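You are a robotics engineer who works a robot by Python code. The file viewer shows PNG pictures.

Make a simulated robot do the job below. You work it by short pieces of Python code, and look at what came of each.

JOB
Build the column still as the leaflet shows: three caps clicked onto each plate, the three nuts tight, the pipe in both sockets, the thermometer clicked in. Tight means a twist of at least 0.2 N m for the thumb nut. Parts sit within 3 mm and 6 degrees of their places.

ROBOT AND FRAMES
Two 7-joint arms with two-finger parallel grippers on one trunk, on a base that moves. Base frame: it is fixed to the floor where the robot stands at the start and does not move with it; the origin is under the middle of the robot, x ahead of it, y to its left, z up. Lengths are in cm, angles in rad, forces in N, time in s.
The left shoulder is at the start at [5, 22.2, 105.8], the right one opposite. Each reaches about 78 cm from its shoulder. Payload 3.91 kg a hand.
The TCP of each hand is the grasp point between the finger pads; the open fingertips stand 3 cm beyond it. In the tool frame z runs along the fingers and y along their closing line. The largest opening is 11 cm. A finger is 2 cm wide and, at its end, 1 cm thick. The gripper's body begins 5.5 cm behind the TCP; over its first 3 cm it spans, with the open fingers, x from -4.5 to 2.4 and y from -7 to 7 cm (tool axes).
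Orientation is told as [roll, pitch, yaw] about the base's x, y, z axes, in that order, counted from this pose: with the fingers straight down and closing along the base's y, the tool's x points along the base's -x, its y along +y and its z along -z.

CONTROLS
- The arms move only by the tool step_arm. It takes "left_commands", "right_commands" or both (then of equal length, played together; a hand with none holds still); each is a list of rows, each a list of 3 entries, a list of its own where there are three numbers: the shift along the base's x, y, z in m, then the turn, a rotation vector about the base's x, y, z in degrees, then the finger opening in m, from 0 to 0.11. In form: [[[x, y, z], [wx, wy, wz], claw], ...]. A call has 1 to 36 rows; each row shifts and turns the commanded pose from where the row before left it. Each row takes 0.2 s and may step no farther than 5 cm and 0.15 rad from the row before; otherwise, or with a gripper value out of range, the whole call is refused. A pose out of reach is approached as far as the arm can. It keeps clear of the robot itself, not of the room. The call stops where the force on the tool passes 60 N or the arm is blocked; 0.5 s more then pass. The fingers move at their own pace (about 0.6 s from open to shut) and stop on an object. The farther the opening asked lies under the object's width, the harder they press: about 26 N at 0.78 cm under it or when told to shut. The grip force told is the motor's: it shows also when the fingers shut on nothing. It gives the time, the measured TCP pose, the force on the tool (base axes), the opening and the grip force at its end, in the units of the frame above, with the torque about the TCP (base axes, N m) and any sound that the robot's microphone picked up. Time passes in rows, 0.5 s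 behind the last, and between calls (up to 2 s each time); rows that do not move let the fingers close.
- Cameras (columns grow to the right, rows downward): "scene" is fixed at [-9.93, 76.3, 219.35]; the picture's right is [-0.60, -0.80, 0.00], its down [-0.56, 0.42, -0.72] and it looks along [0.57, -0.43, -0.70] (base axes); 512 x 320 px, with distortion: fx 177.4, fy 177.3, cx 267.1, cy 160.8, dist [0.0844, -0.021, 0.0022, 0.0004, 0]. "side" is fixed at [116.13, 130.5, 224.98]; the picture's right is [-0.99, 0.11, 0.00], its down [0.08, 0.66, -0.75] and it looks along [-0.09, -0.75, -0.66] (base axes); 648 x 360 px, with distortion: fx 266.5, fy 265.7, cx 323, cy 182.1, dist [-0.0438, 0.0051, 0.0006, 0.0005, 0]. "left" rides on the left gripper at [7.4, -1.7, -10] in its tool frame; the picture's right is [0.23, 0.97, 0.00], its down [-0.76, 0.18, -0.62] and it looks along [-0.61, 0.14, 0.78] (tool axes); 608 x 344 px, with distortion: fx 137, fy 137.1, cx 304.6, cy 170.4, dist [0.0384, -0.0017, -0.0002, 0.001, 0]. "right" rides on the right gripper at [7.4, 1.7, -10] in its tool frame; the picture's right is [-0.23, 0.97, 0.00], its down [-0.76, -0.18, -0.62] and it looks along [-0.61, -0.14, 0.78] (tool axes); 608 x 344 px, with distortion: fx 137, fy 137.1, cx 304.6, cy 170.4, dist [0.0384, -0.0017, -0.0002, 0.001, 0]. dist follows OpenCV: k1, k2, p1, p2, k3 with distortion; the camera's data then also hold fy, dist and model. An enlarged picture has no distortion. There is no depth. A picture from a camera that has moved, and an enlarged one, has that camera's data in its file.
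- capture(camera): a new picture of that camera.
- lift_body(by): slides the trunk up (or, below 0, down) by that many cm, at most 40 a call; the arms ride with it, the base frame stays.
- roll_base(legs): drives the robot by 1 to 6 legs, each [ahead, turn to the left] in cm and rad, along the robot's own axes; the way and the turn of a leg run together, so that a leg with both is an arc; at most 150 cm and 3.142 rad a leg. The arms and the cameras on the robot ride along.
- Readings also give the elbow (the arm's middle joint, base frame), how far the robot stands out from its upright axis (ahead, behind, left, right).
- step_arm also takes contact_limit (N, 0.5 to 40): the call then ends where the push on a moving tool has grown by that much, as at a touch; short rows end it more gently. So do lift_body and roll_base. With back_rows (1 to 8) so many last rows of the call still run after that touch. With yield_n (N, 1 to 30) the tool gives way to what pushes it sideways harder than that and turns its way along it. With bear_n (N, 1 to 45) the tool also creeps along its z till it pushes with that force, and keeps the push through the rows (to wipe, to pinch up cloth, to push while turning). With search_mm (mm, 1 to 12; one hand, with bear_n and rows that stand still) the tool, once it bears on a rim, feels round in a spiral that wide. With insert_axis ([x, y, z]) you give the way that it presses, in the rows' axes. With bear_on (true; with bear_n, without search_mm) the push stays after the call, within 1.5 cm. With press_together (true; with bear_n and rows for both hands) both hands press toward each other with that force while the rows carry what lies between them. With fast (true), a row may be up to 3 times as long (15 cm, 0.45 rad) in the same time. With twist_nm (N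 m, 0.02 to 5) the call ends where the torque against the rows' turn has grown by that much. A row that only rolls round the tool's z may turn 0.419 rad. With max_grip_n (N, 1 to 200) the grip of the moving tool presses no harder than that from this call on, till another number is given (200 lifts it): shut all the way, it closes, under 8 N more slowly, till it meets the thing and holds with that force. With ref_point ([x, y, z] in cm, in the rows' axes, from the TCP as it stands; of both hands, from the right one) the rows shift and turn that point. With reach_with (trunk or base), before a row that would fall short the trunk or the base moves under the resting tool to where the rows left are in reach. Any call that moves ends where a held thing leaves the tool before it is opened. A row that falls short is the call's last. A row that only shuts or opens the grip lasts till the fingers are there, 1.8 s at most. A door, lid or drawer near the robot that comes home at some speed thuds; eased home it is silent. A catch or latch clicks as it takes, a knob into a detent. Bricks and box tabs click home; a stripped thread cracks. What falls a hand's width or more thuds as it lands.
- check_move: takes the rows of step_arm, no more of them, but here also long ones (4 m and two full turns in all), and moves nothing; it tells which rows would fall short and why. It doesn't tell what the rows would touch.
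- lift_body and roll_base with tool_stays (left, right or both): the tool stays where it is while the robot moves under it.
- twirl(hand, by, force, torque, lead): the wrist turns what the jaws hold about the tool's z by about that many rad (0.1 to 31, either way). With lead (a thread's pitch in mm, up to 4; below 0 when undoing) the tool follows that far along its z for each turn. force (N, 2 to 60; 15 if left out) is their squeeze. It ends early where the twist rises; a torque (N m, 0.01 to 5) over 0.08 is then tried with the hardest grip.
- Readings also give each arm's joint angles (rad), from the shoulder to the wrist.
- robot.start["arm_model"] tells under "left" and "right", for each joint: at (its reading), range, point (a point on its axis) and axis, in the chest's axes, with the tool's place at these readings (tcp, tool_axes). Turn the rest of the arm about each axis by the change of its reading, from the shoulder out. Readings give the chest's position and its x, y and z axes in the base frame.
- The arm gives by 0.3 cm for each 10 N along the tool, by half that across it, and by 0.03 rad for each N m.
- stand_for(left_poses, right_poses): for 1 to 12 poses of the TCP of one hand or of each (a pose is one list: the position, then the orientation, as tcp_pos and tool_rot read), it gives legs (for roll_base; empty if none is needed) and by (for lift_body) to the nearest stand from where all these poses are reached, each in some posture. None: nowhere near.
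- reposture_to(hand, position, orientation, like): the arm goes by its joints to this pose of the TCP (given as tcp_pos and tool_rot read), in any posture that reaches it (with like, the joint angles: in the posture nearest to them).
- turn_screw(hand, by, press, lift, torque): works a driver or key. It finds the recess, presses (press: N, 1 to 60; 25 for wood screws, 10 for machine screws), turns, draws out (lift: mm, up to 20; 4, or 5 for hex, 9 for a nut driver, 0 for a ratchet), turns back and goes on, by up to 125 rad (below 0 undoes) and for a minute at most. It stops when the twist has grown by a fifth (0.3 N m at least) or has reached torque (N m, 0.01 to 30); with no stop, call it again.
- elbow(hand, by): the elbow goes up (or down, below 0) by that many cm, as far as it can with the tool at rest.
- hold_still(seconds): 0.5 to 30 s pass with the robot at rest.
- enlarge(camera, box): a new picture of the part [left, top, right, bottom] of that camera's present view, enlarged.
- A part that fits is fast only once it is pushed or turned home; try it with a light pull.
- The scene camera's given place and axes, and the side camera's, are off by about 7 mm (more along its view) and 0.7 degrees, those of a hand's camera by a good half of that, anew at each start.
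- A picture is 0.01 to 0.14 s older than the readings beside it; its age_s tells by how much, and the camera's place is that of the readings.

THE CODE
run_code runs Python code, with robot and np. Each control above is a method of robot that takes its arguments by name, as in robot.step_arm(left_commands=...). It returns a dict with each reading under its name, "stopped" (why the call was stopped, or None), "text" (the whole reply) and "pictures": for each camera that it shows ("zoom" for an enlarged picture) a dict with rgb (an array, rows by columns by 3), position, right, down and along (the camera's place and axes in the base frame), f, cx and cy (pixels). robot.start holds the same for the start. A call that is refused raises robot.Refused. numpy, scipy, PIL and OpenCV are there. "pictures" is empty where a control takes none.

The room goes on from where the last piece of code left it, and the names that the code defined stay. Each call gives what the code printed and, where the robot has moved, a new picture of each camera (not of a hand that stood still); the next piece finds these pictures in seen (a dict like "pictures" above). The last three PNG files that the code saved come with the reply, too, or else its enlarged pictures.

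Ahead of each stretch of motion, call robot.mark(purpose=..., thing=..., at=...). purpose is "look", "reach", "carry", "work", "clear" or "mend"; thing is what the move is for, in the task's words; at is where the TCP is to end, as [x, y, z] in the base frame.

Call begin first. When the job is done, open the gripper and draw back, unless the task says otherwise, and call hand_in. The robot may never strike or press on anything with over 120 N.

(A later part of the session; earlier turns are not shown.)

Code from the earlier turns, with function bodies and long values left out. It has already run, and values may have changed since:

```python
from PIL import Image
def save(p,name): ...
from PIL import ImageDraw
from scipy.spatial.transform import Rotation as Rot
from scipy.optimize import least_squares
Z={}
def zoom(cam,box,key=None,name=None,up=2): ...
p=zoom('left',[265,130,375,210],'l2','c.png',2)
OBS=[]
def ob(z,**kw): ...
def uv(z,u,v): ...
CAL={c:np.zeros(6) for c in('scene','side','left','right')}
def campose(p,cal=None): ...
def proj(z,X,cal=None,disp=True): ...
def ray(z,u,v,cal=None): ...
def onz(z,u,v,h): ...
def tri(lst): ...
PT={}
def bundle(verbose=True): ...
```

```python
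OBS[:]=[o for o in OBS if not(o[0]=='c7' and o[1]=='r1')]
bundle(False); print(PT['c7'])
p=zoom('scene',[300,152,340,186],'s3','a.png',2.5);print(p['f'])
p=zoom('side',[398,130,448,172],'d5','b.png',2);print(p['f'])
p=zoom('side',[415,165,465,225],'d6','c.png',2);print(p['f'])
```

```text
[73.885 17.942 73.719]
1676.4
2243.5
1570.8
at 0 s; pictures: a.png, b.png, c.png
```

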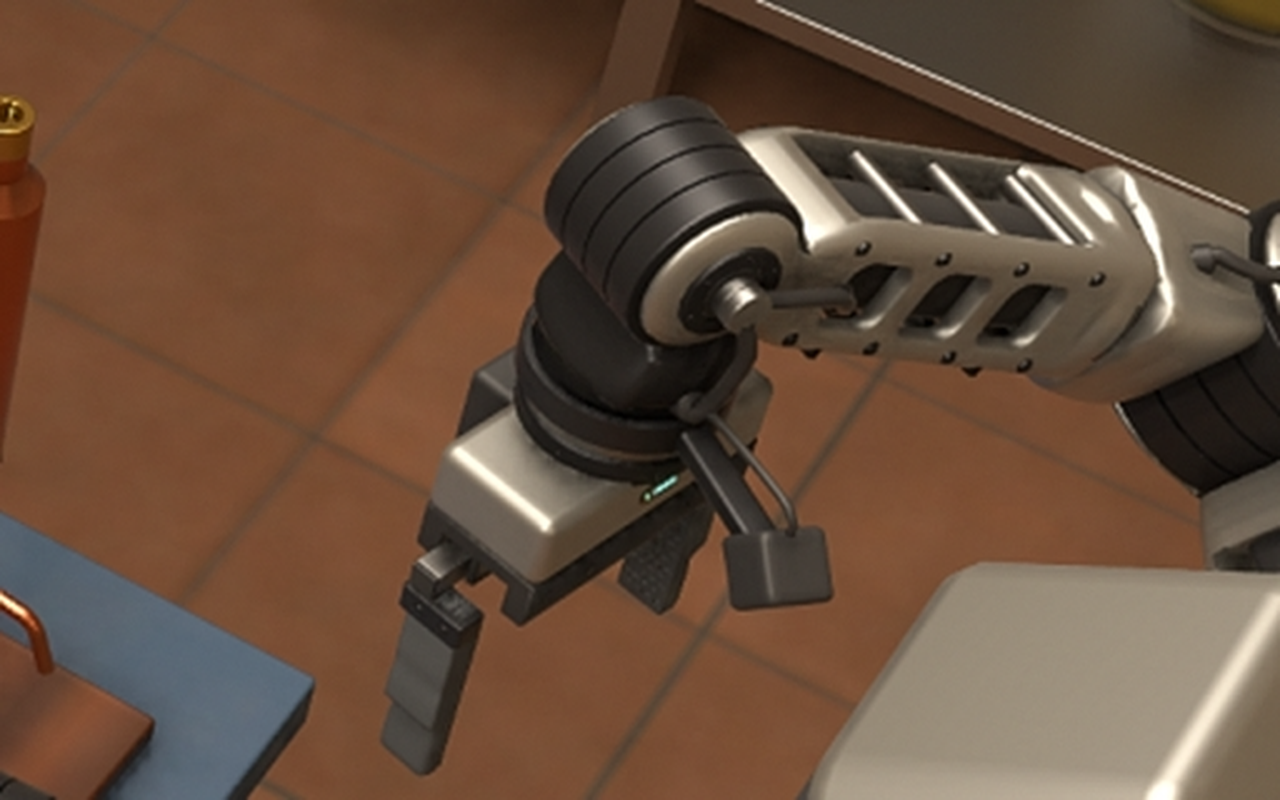

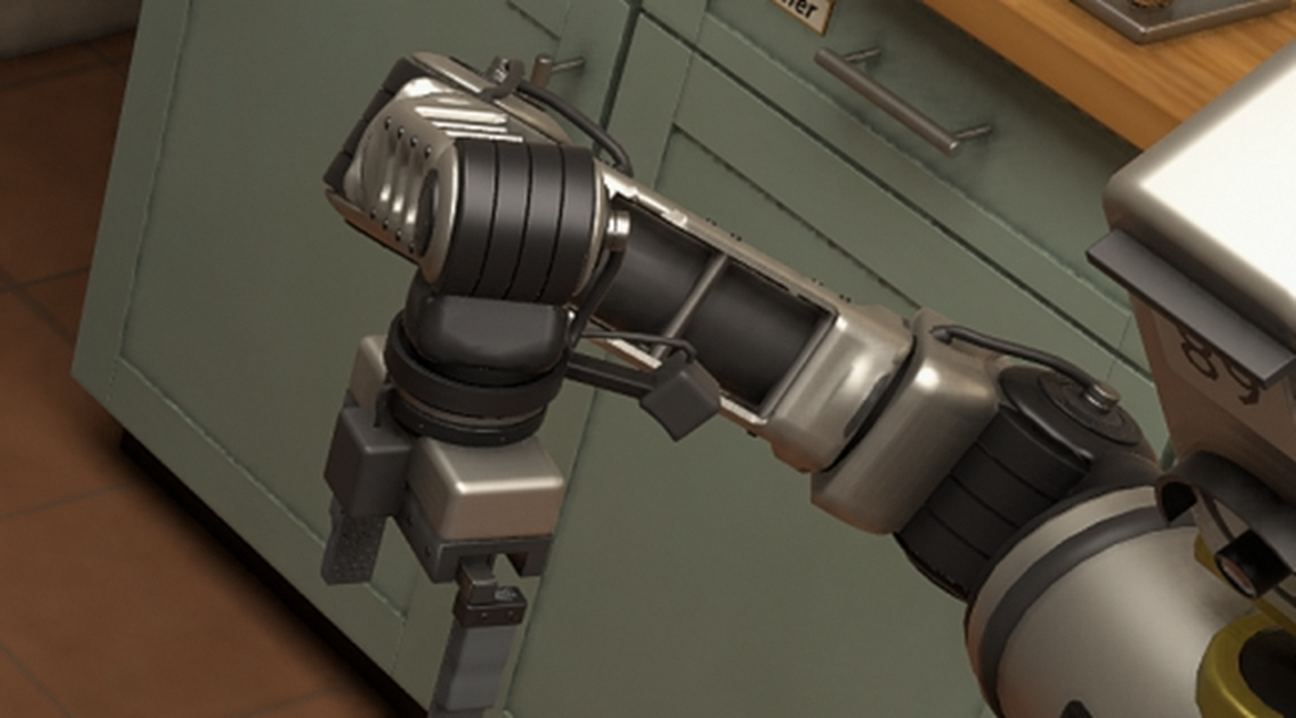

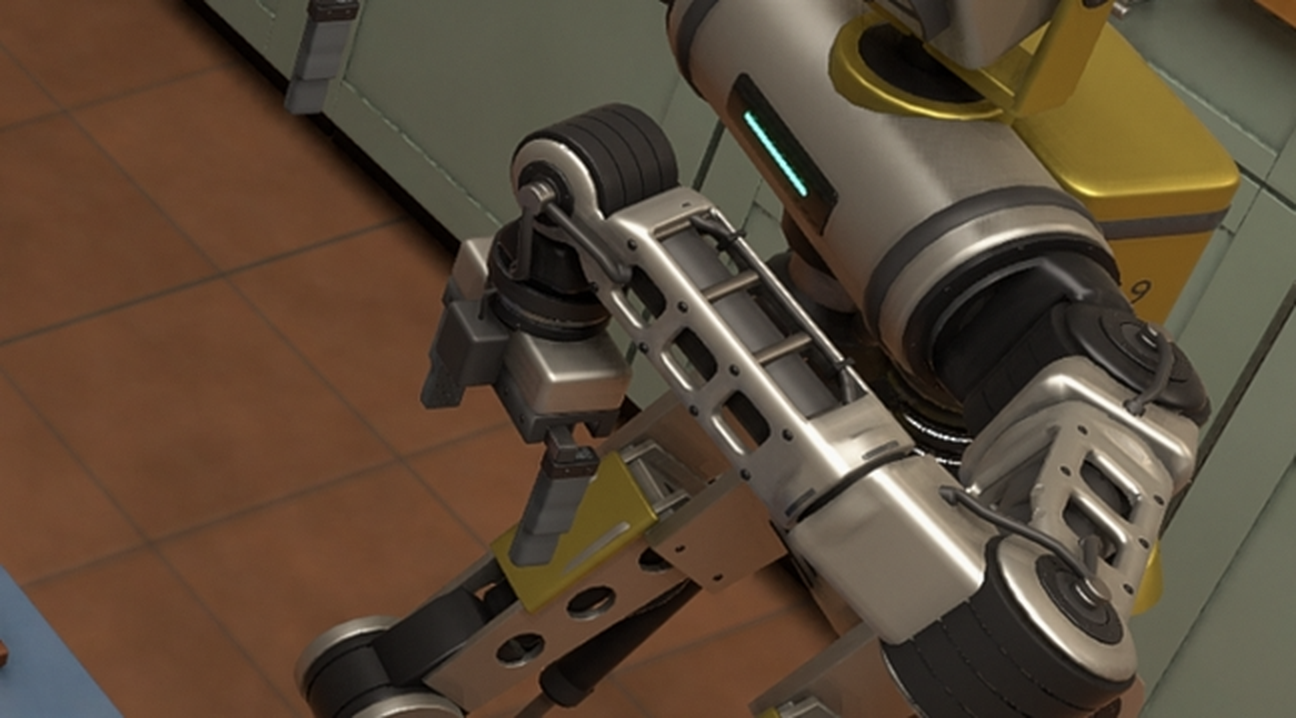

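```python
R0=np.diag([-1.,1,-1])
def Rtool(rpy): return Rot.from_euler('xyz',rpy).as_matrix()@R0
st=robot.start
pr=np.array(st['right_tcp_pos']);Rr=Rtool(st['right_tool_rot'])
for nm,a,b in [('rail +x tool',(525,625),(540,573)),('rail -x tool',(418,545),(432,583)),('top +x',(548,527),(562,480)),('top -x',(452,448),(458,487)),('cam',(778,570),(680,395))]:
    X=tri([('s3',)+a,('d5',)+b]); print(nm,((X-pr)@Rr).round(2))
def boxedges(x,y,z):
    P=np.array([[a,b,c] for a in x for b in y for c in z],float)
    E=[(i,j) for i in range(8) for j in range(i+1,8) if bin(i^j).count('1')==1]
    return [(P[i],P[j]) for i,j in E]
def img(z):
    p=Z[z]; im=Image.fromarray(p['rgb']); return im.resize((int(im.width*p['up']),int(im.height*p['up'])),Image.LANCZOS)
def draw(z,lines,name,pts=(),col=(0,255,0)):
    im=img(z); d=ImageDraw.Draw(im)
    for L in lines:
        q=proj(z,np.array(L)); d.line([tuple(a) for a in q],fill=col,width=1)
    for X in pts:
        u,v=proj(z,X); d.line([(u-5,v),(u+5,v)],fill=(0,255,255)); d.line([(u,v-5),(u,v+5)],fill=(0,255,255))
    im.save(name)
def circ(c,r,n=48,R=np.eye(3)):
    t=np.linspace(0,2*np.pi,n+1); return np.array(c)+np.c_[r*np.cos(t),r*np.sin(t),0*t]@R.T
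E=boxedges((-2.3,2.3),(-5.5,5.5),(-5.5,-10.3))+boxedges((-4.5,-2.3),(-2,2),(-6.5,-10.3))+boxedges((-1,1),(5.5,6.5),(3,-5))+boxedges((-1,1),(-5.5,-6.5),(3,-5))+[circ((0,0,-11),3.2),circ((0,0,-13.5),3.5)]
L=[pr+np.array(e)@Rr.T for e in E]
draw('s3',L,'a.png');draw('d5',L,'b.png')
```

```text
rail +x tool [ 2.16  5.07 -5.36]
rail -x tool [-2.34  5.21 -5.28]
top +x [ 1.94  5.11 -9.98]
top -x [-2.23  4.98 -9.89]
cam [  7.92   1.64 -11.15]
at 0 s; pictures: a.png, b.png
```

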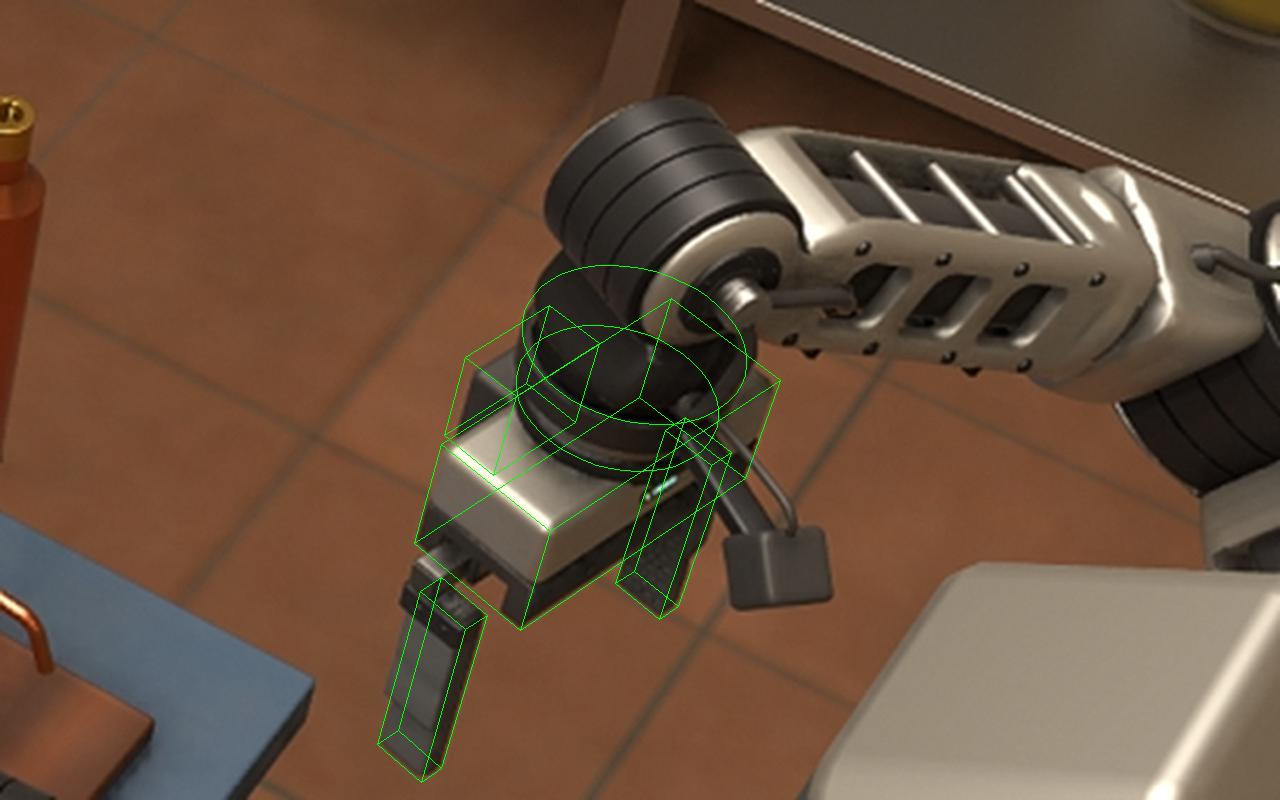

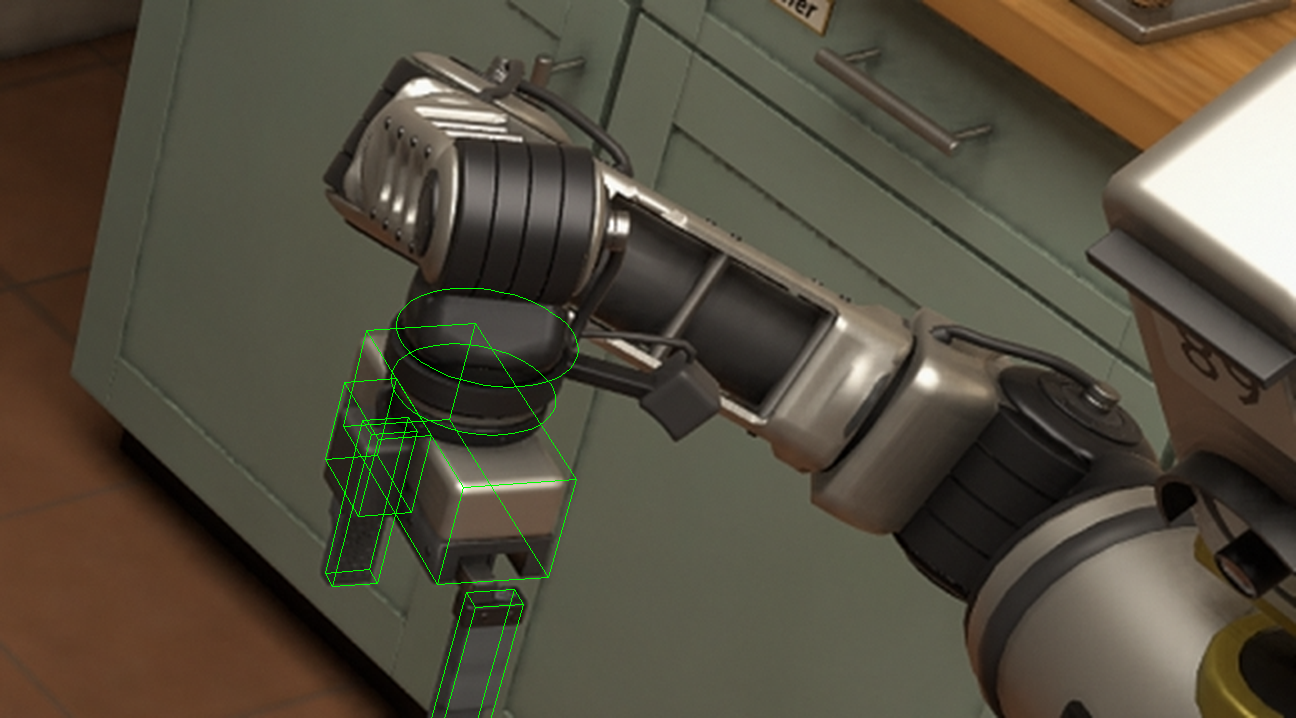

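```python
p=zoom('scene',[262,185,382,310],'s4','a.png',2.5);print(p['f'])
p=zoom('side',[385,160,505,290],'d7','b.png',2);print(p['f'])
p=zoom('left',[100,0,560,150],'l3','c.png',2);print(p['f'])
```

```text
478.2
716.1
196.6
at 0 s; pictures: a.png, b.png, c.png
```

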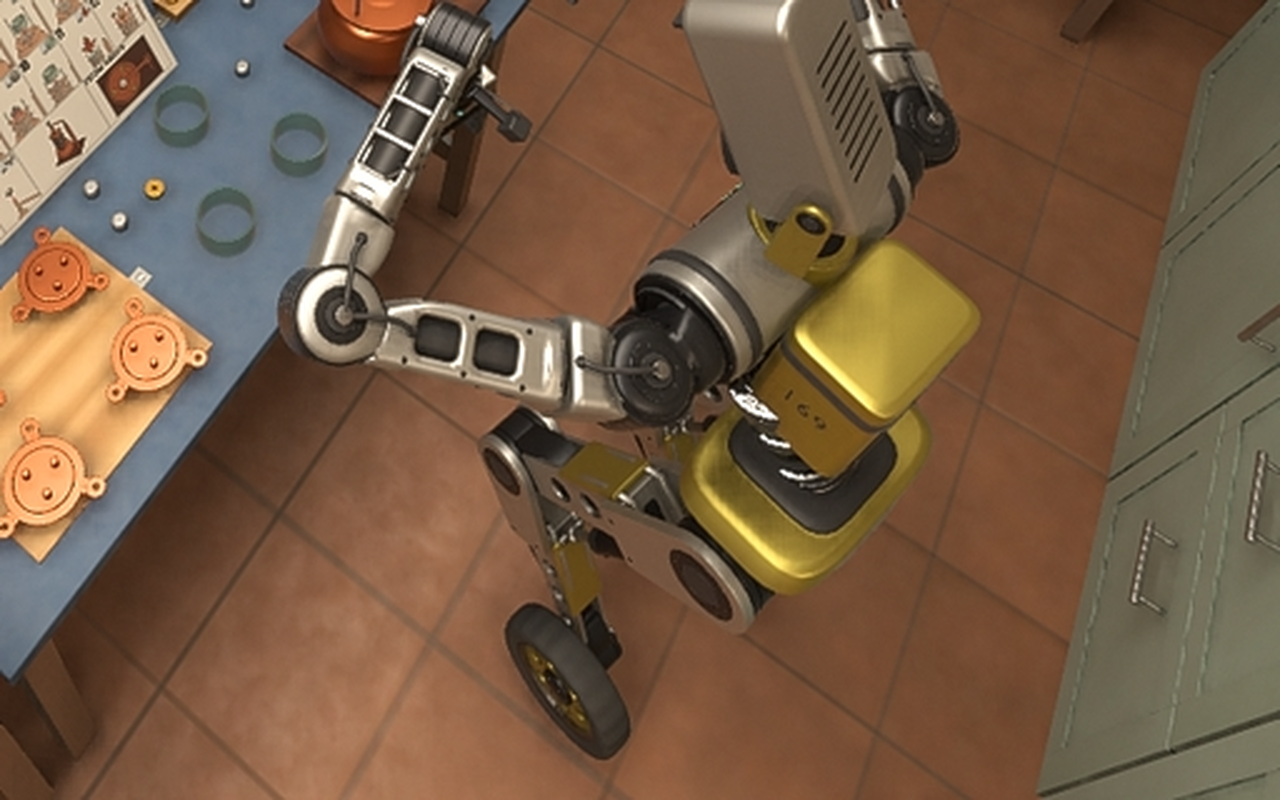

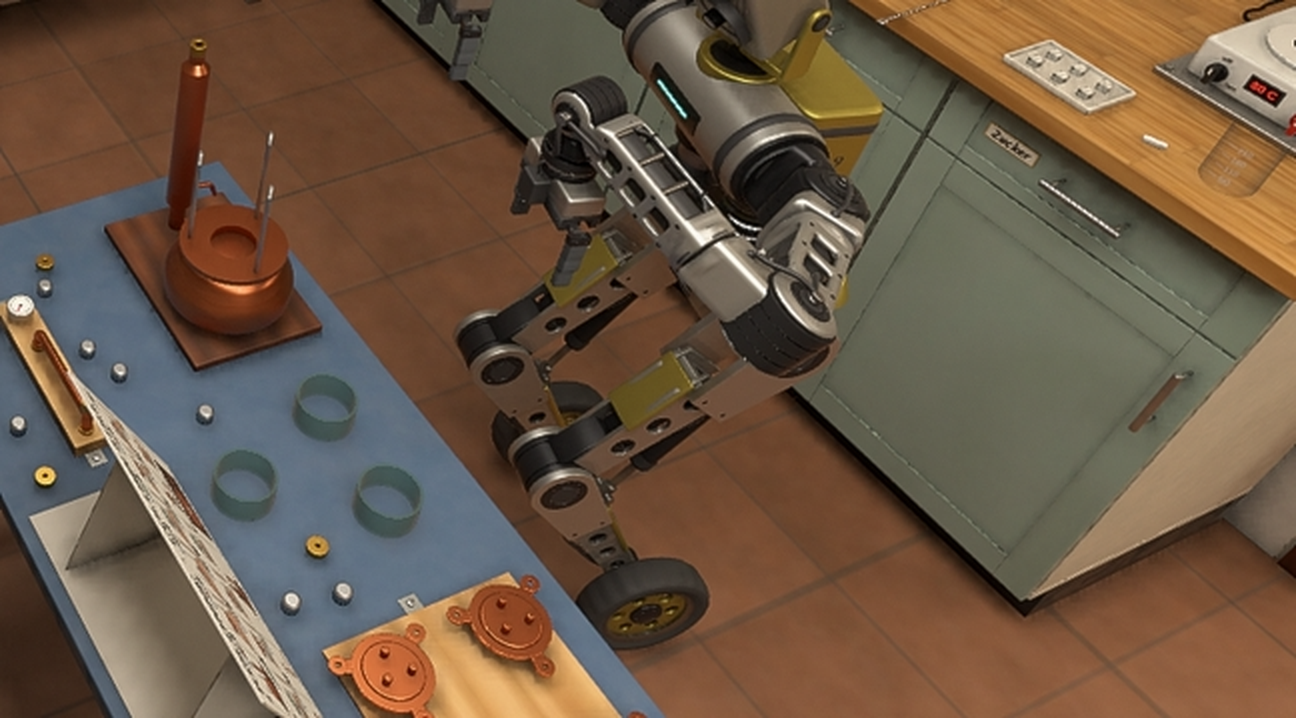

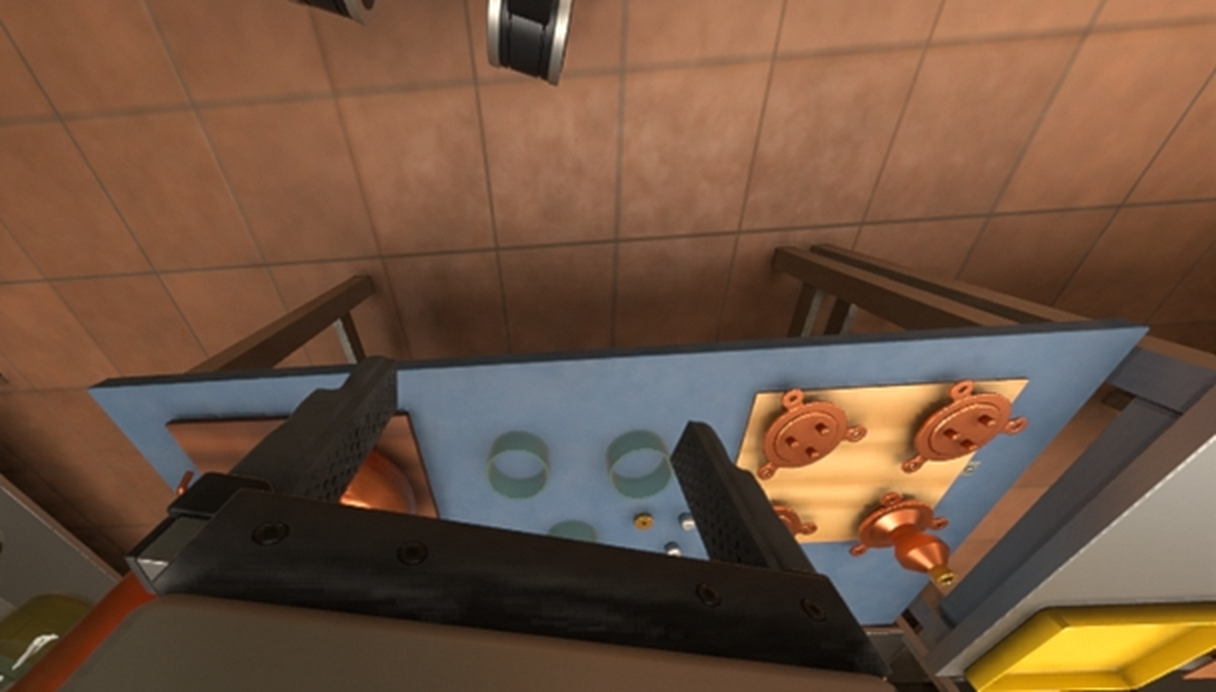

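```python
TH=np.radians(15.8)
RT=Rot.from_euler('z',TH).as_matrix()
def T(X): return np.asarray(X,float)@RT      # base -> table frame
def B(X): return np.asarray(X,float)@RT.T
print('knee L outer',tri([('s4',500,470),('d7',563,493)]),'wheel L hub',tri([('s4',555,684),('d7',650,611)]))
print('knee R inner',onz('d7',502,370,40),'knee front',onz('l3',523,80,40), onz('l3',355,20,40))
print('hip L', [onz('s4',700,585,h) for h in(55,60,65)])
print('table leg R foot',T(onz('l3',362,275,0)),T(onz('l3',372,290,0)),T(onz('s4',455,215,0)),'L foot',T(onz('l3',778,248,0)))
print('table corners',T(PT['t1']),T(PT['t2']),T(onz('l3',1148,327,71.7)))
for k in PT: print(k,T(PT[k]).round(1),end='; ')
print('n3',T(onz('d3',419,549,73.25)))
p=zoom('left',[375,135,425,175],'l4','a.png',2);print(p['f'])
p=zoom('left',[315,150,365,200],'l5','b.png',2);print(p['f'])
p=zoom('left',[405,165,460,215],'l6','c.png',2);print(p['f'])
```

```text
knee L outer [15.986 16.245 43.168] wheel L hub [-5.099 20.221 13.202]
knee R inner [14.364 -9.773 40.   ] knee front [20.911 11.526 40.   ] [20.352 -9.72  40.   ]
hip L [array([-9.748, 10.184, 55.   ]), array([-9.762, 12.192, 60.   ]), array([-9.776, 14.2  , 65.   ])]
table leg R foot [ 52.336 -41.847   0.   ] [ 56.053 -40.46    0.   ] [ 52.793 -40.474   0.   ] L foot [51.771 65.123  0.   ]
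table corners [105.469 -45.783  71.576] [ 49.437 -46.072  71.805] [48.682 70.421 71.7  ]
rA [ 68.8 -22.7 100. ]; rB [ 63.7 -13.6 100.1]; rC [ 58.4 -22.4 100. ]; rBb [ 63.6 -13.4  84.6]; rCb [ 58.3 -22.3  84.6]; cond [ 63.4 -34.5 107.8]; c1 [ 96.7 -42.3  73.6]; c2 [ 99.2 -34.3  73.7]; c3 [ 86.3 -31.   73.7]; c4 [ 85.5 -18.6  73.7]; c5 [ 83.3 -13.3  73.7]; c6 [ 99.3 -10.3  73.7]; c7 [76.  -2.9 73.7]; n1 [ 84.3 -35.5  73.4]; th [ 92.  -26.5  76.4]; b1 [ 73.1 -38.6  73.3]; b2 [ 53.5 -38.1  73.7]; b4 [73.5 -9.8 73.3]; t1 [105.5 -45.8  71.6]; t2 [ 49.4 -46.1  71.8]; scr3 [91.8 -2.4 72.2]; n2 [73.1 19.9 73.6]; g1 [61.5  3.  75.9]; g2 [77.2  9.2 75.8]; g3 [62.1 18.  75.9]; c8 [80.  24.9 73.8]; c9 [73.7 26.2 73.8]; scr1 [66.7 29.9 72.3]; Lf1 [99.2  2.3 98.4]; Lf2 [98.9 44.2 98.4]; Lf4 [83.9 44.1 72.7]; P1a [79.8 34.2 74.6]; P1b [69.5 34.2 74.5]; P1c [74.5 43.2 74.5]; P1p [74.6 35.2 76. ]; P1q [76.3 38.1 75.9]; P1r [73.  38.1 76.1]; P2a [63.9 34.1 74.6]; P2b [53.5 34.1 74.6]; P2c [58.6 43.1 74.6]; P2p [58.7 35.1 76. ]; P2q [60.3 38.  76.1]; P2r [57.  37.9 76. ]; P3a [63.7 52.  74.5]; P3b [53.4 52.  74.6]; P3c [58.4 61.  74.6]; P3p [58.5 53.1 76.1]; P3q [60.2 55.9 76.1]; P3r [56.9 55.9 76.2]; Ha [79.6 52.2 74.7]; Hb [69.3 52.1 74.7]; Hc [74.4 61.1 74.7]; Ht [74.4 55.1 83.8]; scr2 [66.4 62.2 72.5]; w1 [79.6 31.3 72.5]; w2 [53.7 31.  72.5]; w3 [53.5 60.9 72.6]; n3 [99.318 -1.749 73.25 ]
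1200.9
950.3
971.3
at 0 s; pictures: a.png, b.png, c.png
```

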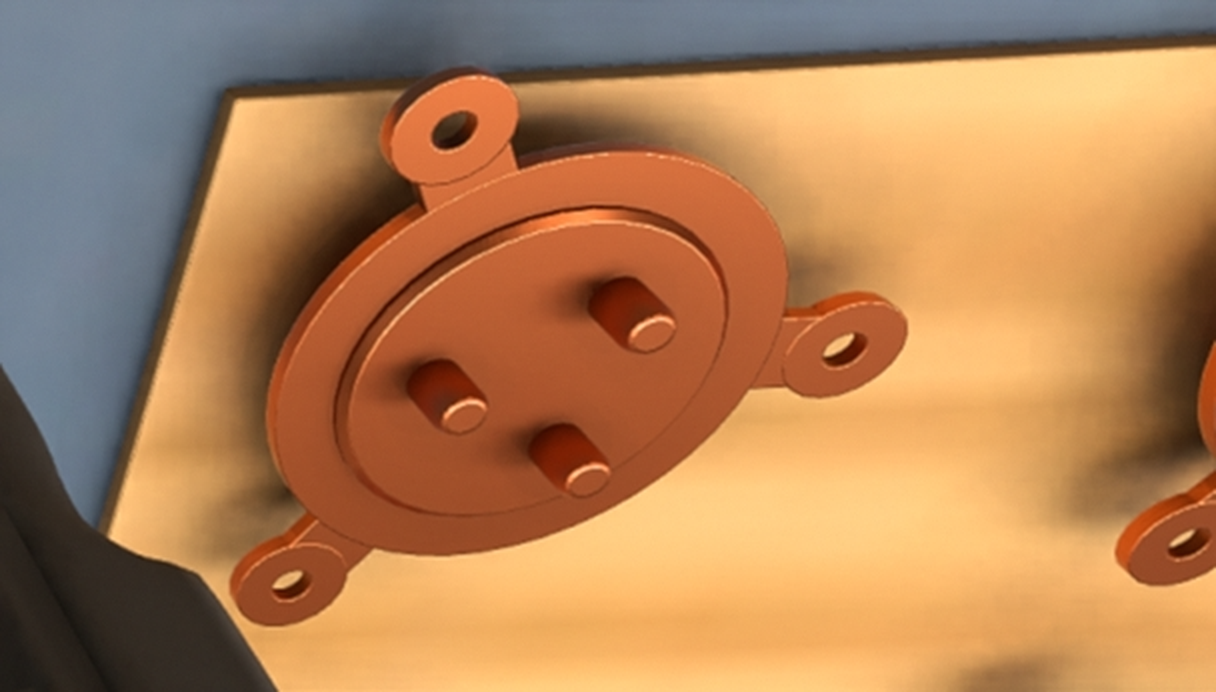

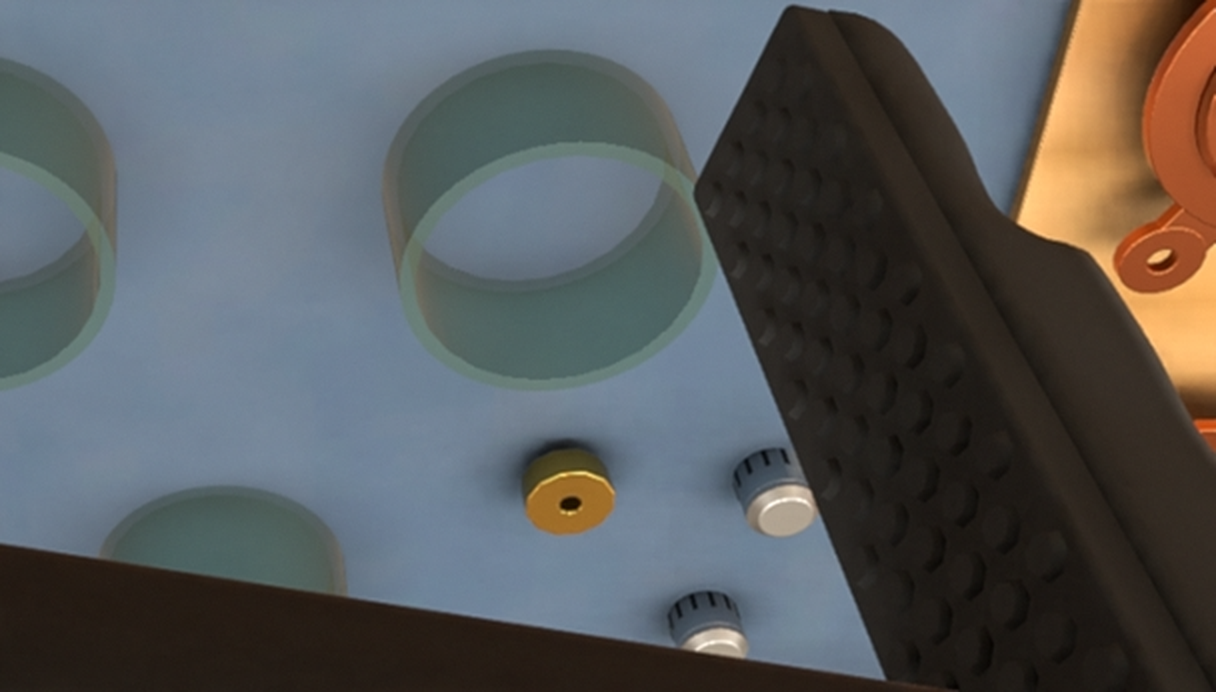

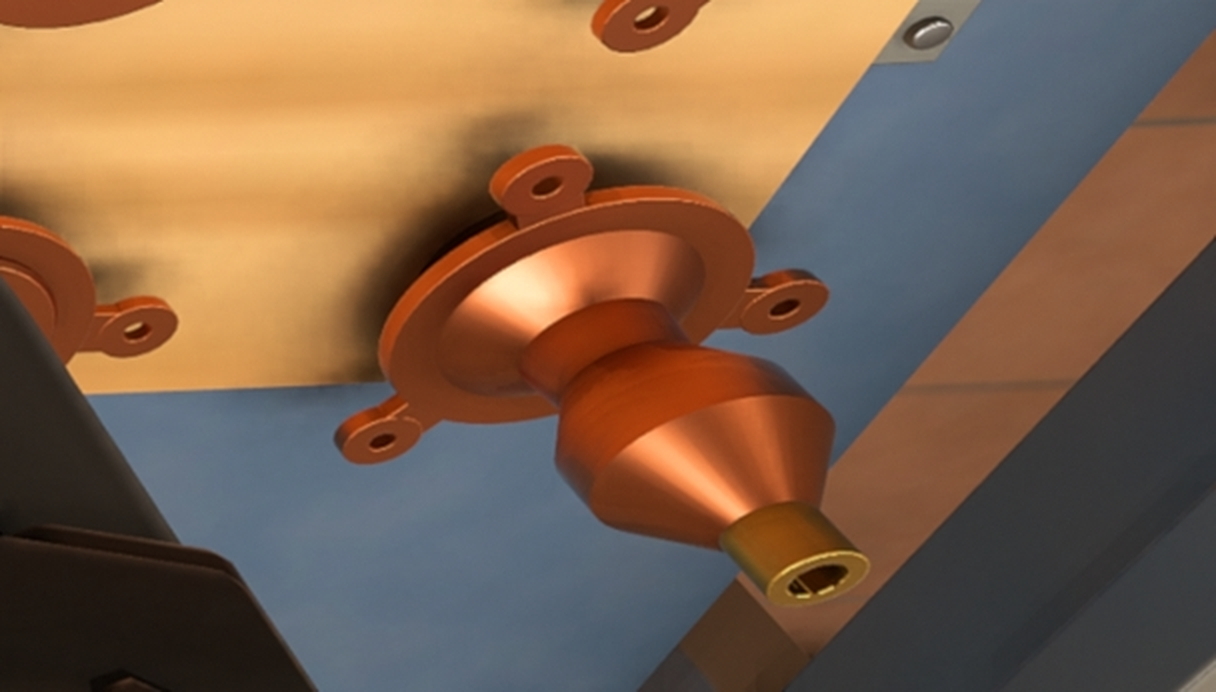

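```python
def fitcirc(z,pts,c,r0,z0,free_xy=False):
    # circle about vertical axis through c: find radius and height
    pts=np.array(pts,float)
    def res(x):
        cc=(c[0]+(x[2] if free_xy else 0),c[1]+(x[3] if free_xy else 0))
        return [np.linalg.norm(onz(z,u,v,x[1])[:2]-cc)-x[0] for u,v in pts]
    s=least_squares(res,[r0,z0]); return s.x.round(3),np.abs(s.fun).max().round(3)
def fitcirc_h(z,pts,h):
    Q=np.array([onz(z,u,v,h)[:2] for u,v in pts])
    s=least_squares(lambda x:np.linalg.norm(Q-x[:2],axis=1)-x[2],[*Q.mean(0),1]); return s.x.round(3),np.abs(s.fun).max().round(3)
hl=74.58
L=[onz('l4',u,v,hl) for u,v in[(454,129),(844,348),(290,583)]]; cP=np.mean(L,0); print(cP,[np.linalg.norm(l-cP) for l in L])
print('disc top',fitcirc('l4',[(610,151),(787,270),(700,445),(445,554),(278,420),(370,250),(480,180)],cP,4.6,74.6))
print('seat top',fitcirc('l4',[(595,223),(725,295),(650,440),(465,515),(350,430),(430,290)],cP,3.4,75))
print('seat bottom',fitcirc('l4',[(590,207),(336,420),(420,275),(500,227)],cP,3.4,74.6))
print('disc bottom',fitcirc('l4',[(267,405),(330,273),(390,222),(600,144)],cP,4.6,74.2))
print('lug',fitcirc_h('l4',[(470,76),(518,110),(480,170),(435,185),(392,150),(415,100)],hl),'hole',fitcirc_h('l4',[(458,111),(476,123),(450,147),(432,135)],hl))
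print('pin top',fitcirc_h('l4',[(655,315),(676,327),(650,351),(630,338)],76.05))
print('pin base',[ (onz('l4',u,v,74.95)-cP).round(2) for u,v in [(590,303),(615,279),(640,284)]], (onz('l4',653,332,76.05)-cP))
print('glass top out',fitcirc_h('l5',[(580,143),(716,250),(540,389),(400,280),(450,190),(660,350)],75.9),'in',fitcirc_h('l5',[(580,155),(703,250),(540,377),(413,280)],75.9))
g=fitcirc_h('l5',[(580,143),(716,250),(540,389),(400,280),(450,190),(660,350)],75.9)[0]
print('glass bottom',fitcirc('l5',[(550,50),(385,180),(440,90),(650,80)],g,3.7,72))
n=fitcirc_h('l5',[(570,471),(615,500),(570,533),(526,503)],73.5)[0];print('nut',n,fitcirc_h('l5',[(570,496),(581,503),(570,512),(560,504)],73.5))
print('nut low',fitcirc('l5',[(566,447),(523,478),(606,470)],n,1.2,72.5))
c=fitcirc_h('l5',[(784,498),(812,515),(783,535),(756,517)],73.8)[0];print('cap top',c)
print('cap shoulder',fitcirc('l5',[(781,485),(745,510),(760,492)],c,1,73.4),'cap bottom',fitcirc('l5',[(772,449),(734,478),(748,458),(795,452)],c,1,72))
L=[onz('l6',u,v,74.7) for u,v in[(547,186),(783,307),(383,441)]]; cH=np.mean(L,0); print(cH,[np.linalg.norm(l-cH) for l in L])
print('H disc',fitcirc('l6',[(650,198),(753,265),(470,423),(388,370),(500,240)],cH,4.6,74.7))
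print('H cone base',fitcirc('l6',[(620,230),(706,275),(443,345),(520,258),(500,393)],cH,3.4,74.7))
print('H neck low',fitcirc('l6',[(625,298),(660,305),(522,360),(570,315)],cH,1.8,76))
print('H bulb',fitcirc('l6',[(760,395),(833,430),(588,490),(660,420),(610,528)],cH,2.8,80))
print('H brass low',fitcirc('l6',[(790,502),(722,545),(750,513),(815,507)],cH,1.1,82))
print('H brass top',fitcirc('l6',[(835,551),(869,567),(800,606),(768,592)],cH,1.1,83.8),fitcirc('l6',[(825,564),(848,572),(805,597),(787,587)],cH,.6,83.8))
p=zoom('scene',[248,166,282,188],'s5','a.png',2.5);print(p['f'])
p=zoom('side',[320,205,352,240],'d8','b.png',2);print(p['f'])
p=zoom('right',[470,165,520,200],'r2','c.png',2);print(p['f'])
```

```text
[46.371 51.674 74.58 ] [np.float64(5.983858633466093), np.float64(5.997977505517733), np.float64(5.988151804328474)]
disc top (array([ 4.599, 74.586]), np.float64(0.087))
seat top (array([ 3.312, 74.946]), np.float64(0.051))
seat bottom (array([ 3.448, 74.62 ]), np.float64(0.017))
disc bottom (array([ 4.528, 74.171]), np.float64(0.042))
lug (array([42.263, 47.382,  1.084]), np.float64(0.034)) hole (array([42.231, 47.356,  0.366]), np.float64(0.003))
pin top (array([44.583, 52.247,  0.398]), np.float64(0.009))
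pin base [array([-1.64,  0.03,  0.37]), array([-2.19,  0.16,  0.37]), array([-2.2 ,  0.68,  0.37])] [-1.808  0.562  1.47 ]
glass top out (array([55.134, 34.392,  3.969]), np.float64(0.036)) in (array([55.084, 34.362,  3.602]), np.float64(0.03))
glass bottom (array([ 4.008, 71.8  ]), np.float64(0.133))
nut [64.986 39.046  1.319] (array([65.049, 39.073,  0.326]), np.float64(0.016))
nut low (array([ 1.252, 72.432]), np.float64(0.024))
cap top [63.88  45.312  0.813]
cap shoulder (array([ 1.09, 73.53]), np.float64(0.014)) cap bottom (array([ 1.06 , 72.016]), np.float64(0.071))
[56.717 73.451 74.7  ] [np.float64(6.003717012508374), np.float64(5.96538513158069), np.float64(5.986066251105557)]
H disc (array([ 4.587, 74.681]), np.float64(0.032))
H cone base (array([ 3.331, 74.656]), np.float64(0.174))
H neck low (array([ 1.843, 75.82 ]), np.float64(0.038))
H bulb (array([ 2.816, 80.112]), np.float64(0.099))
H brass low (array([ 1.054, 82.201]), np.float64(0.008))
H brass top (array([ 1.106, 83.769]), np.float64(0.044)) (array([ 0.67 , 83.796]), np.float64(0.053))
2589.7
2718.3
1423.3
at 0 s; pictures: a.png, b.png, c.png
```

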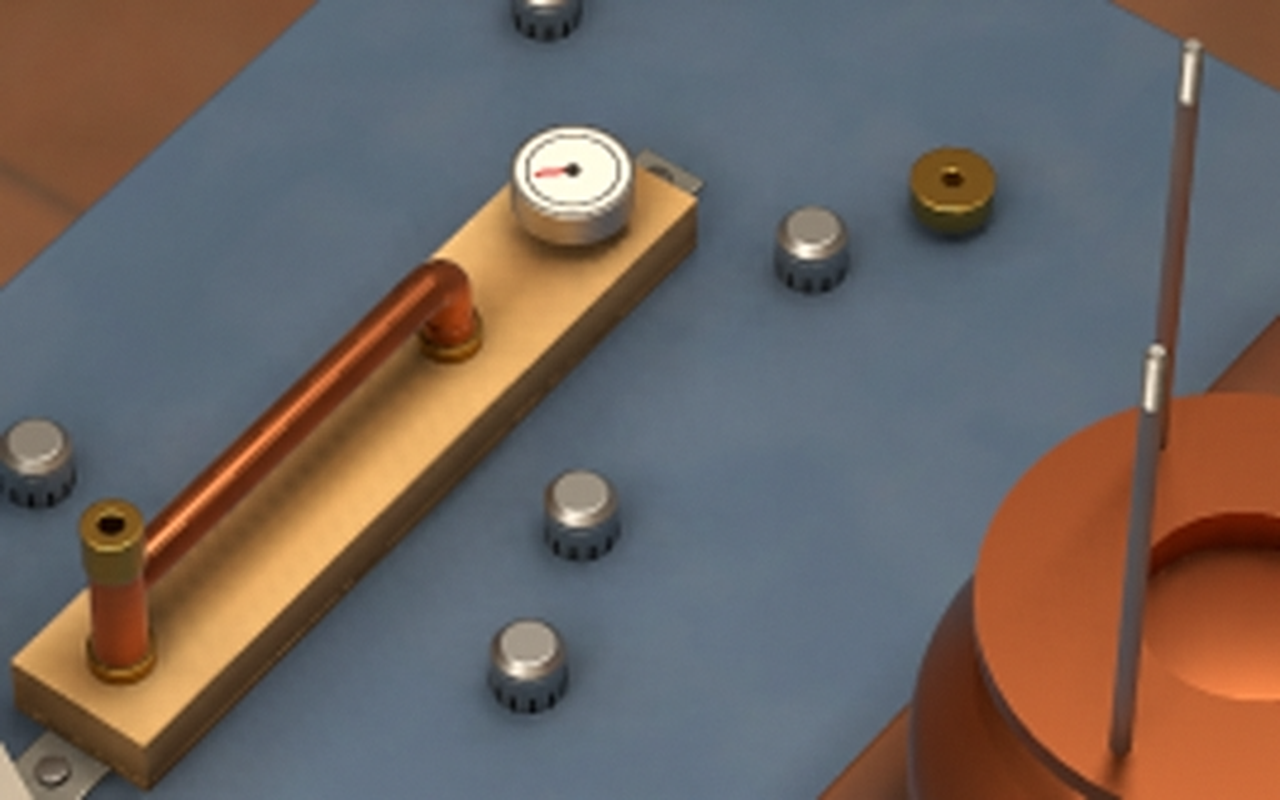

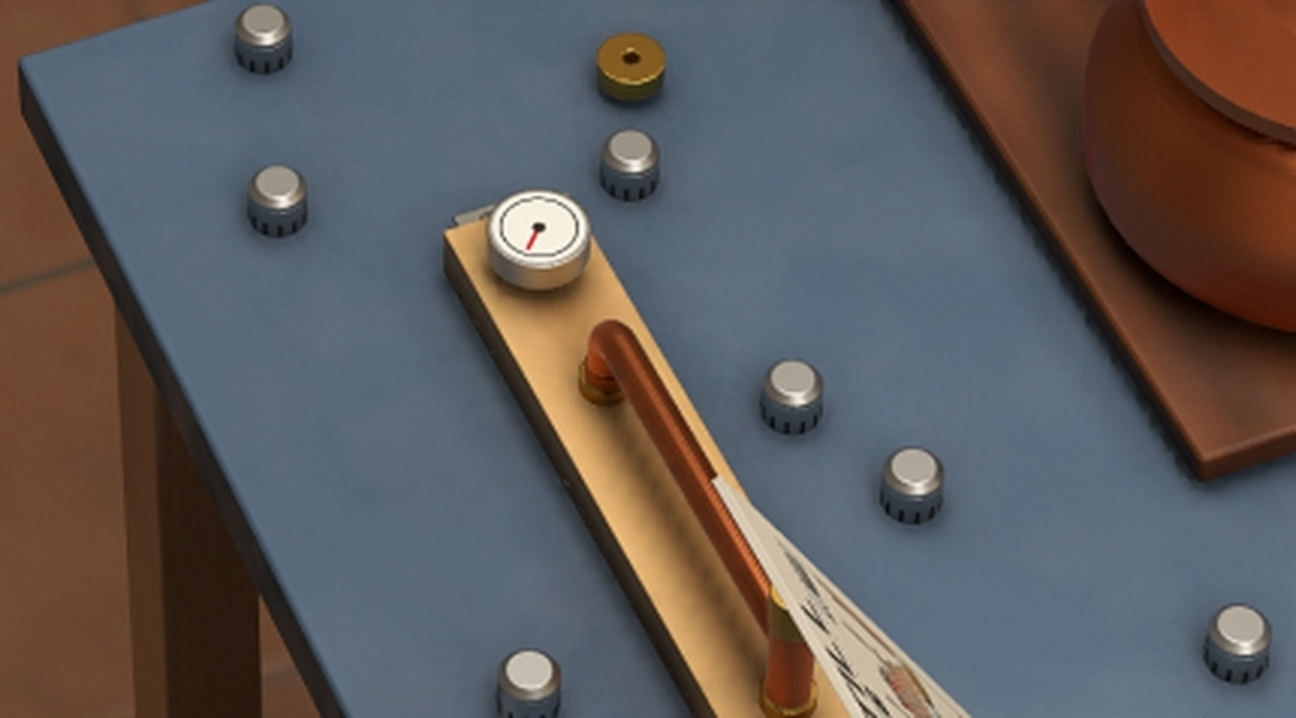

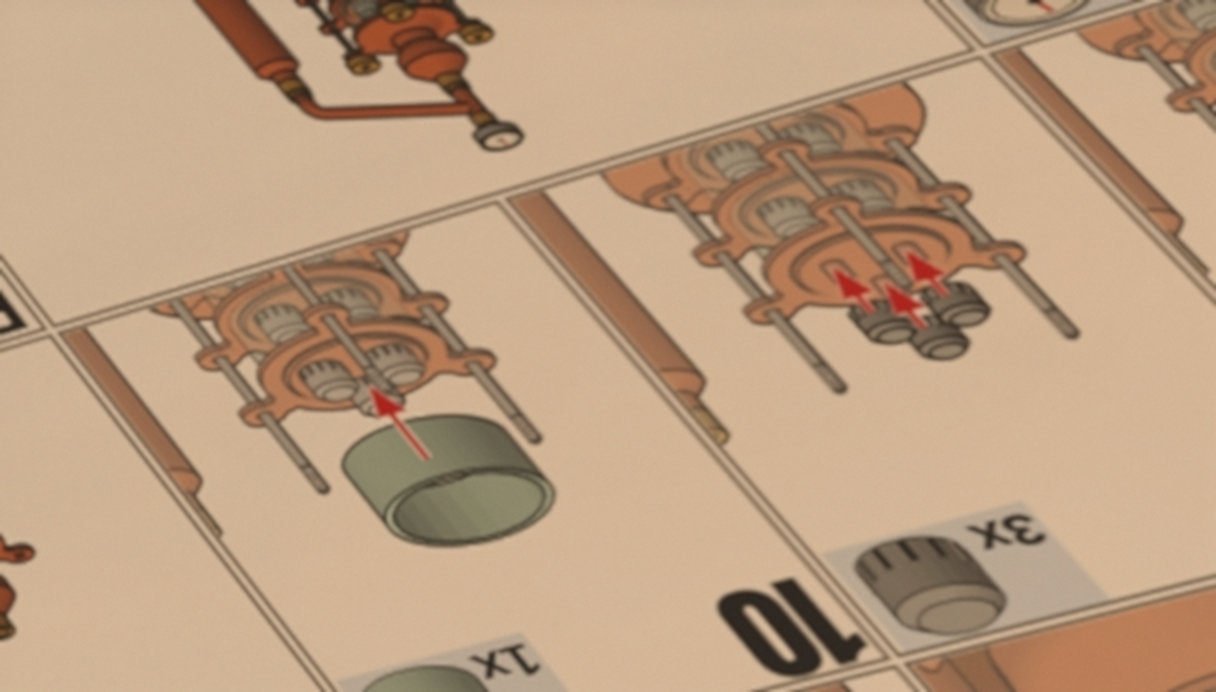

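```python
AM=robot.start['arm_model']
def fk(h,q,full=False):
    m=AM[h]; R=np.eye(3); t=np.zeros(3); P=[];A=[]
    for i in range(7):
        a=np.array(m['axis'][i]);a/=np.linalg.norm(a);p=np.array(m['point'][i])
        pw=R@p+t; aw=R@a; P.append(pw);A.append(aw)
        d=q[i]-m['at'][i]; K=np.array([[0,-aw[2],aw[1]],[aw[2],0,-aw[0]],[-aw[1],aw[0],0]])
        Ri=np.eye(3)+np.sin(d)*K+(1-np.cos(d))*K@K
        R=Ri@R; t=Ri@(t-pw)+pw
    tcp=R@np.array(m['tcp'])+t; Rt=R@np.array(m['tool_axes']).T
    return (tcp,Rt,np.array(P),np.array(A)) if full else (tcp,Rt)
for h in('left','right'):
    t,R,P,A=fk(h,np.zeros(7),True); print(h,t.round(2));print(R.round(2));print(np.c_[P,A].round(2))
r=robot.check_move(left_commands=[[[0.1,0.2,-0.2],[0,0,30],0.1]]);print(r['text'])
r=robot.check_move(left_commands=[[[0.4,0.2,-0.2],[0,0,30],0.1]]);print(r['text'])
print(robot.stand_for(left_poses=[[66.5,-1.5,88,0,0,0],[56.7,73.4,80,0,0,0]],right_poses=[[104,-6,75,0,0,0]]))
```

```text
left [  5.02  22.23 -77.56]
[[-1. -0. -0.]
 [-0.  1.  0.]
 [ 0.  0. -1.]]
[[  5.    15.78   0.     0.    -1.     0.  ]
 [  5.    22.22   0.     1.     0.    -0.  ]
 [  5.    22.23  -8.93  -0.    -0.     1.  ]
 [  7.    22.22 -29.76   0.    -1.    -0.  ]
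 [  5.01  22.23 -38.98  -0.    -0.     1.  ]
 [  5.01  22.23 -58.56   0.    -1.     0.  ]
 [  5.01  22.23 -64.06   0.    -0.     1.  ]]
right [  4.99 -22.24 -77.57]
[[-1.  0.  0.]
 [ 0.  1. -0.]
 [-0. -0. -1.]]
[[  5.   -15.78   0.     0.    -1.     0.  ]
 [  5.   -22.22   0.    -1.     0.     0.  ]
 [  5.   -22.22  -8.93  -0.    -0.    -1.  ]
 [  6.99 -22.22 -29.77  -0.    -1.     0.  ]
 [  4.99 -22.23 -38.99   0.    -0.    -1.  ]
 [  4.99 -22.23 -58.57  -0.    -1.     0.  ]
 [  5.   -22.23 -64.07   0.    -0.    -1.  ]]
every row is in reach
left hand would fall short: row 1 (row 1: the arm is stretched; short by 15.9 cm and 0.175 rad; no clear posture reaches the last pose from here; it does with the base 20.0 cm ahead and 0.0 to the left; with reach_with the robot looks for a place from which the rows are in reach)
{'stopped': None, 'text': 'legs: None\nby: None', 'legs': None, 'by': None, 'pictures': {}}
at 0 s; pictures: scene, side
```

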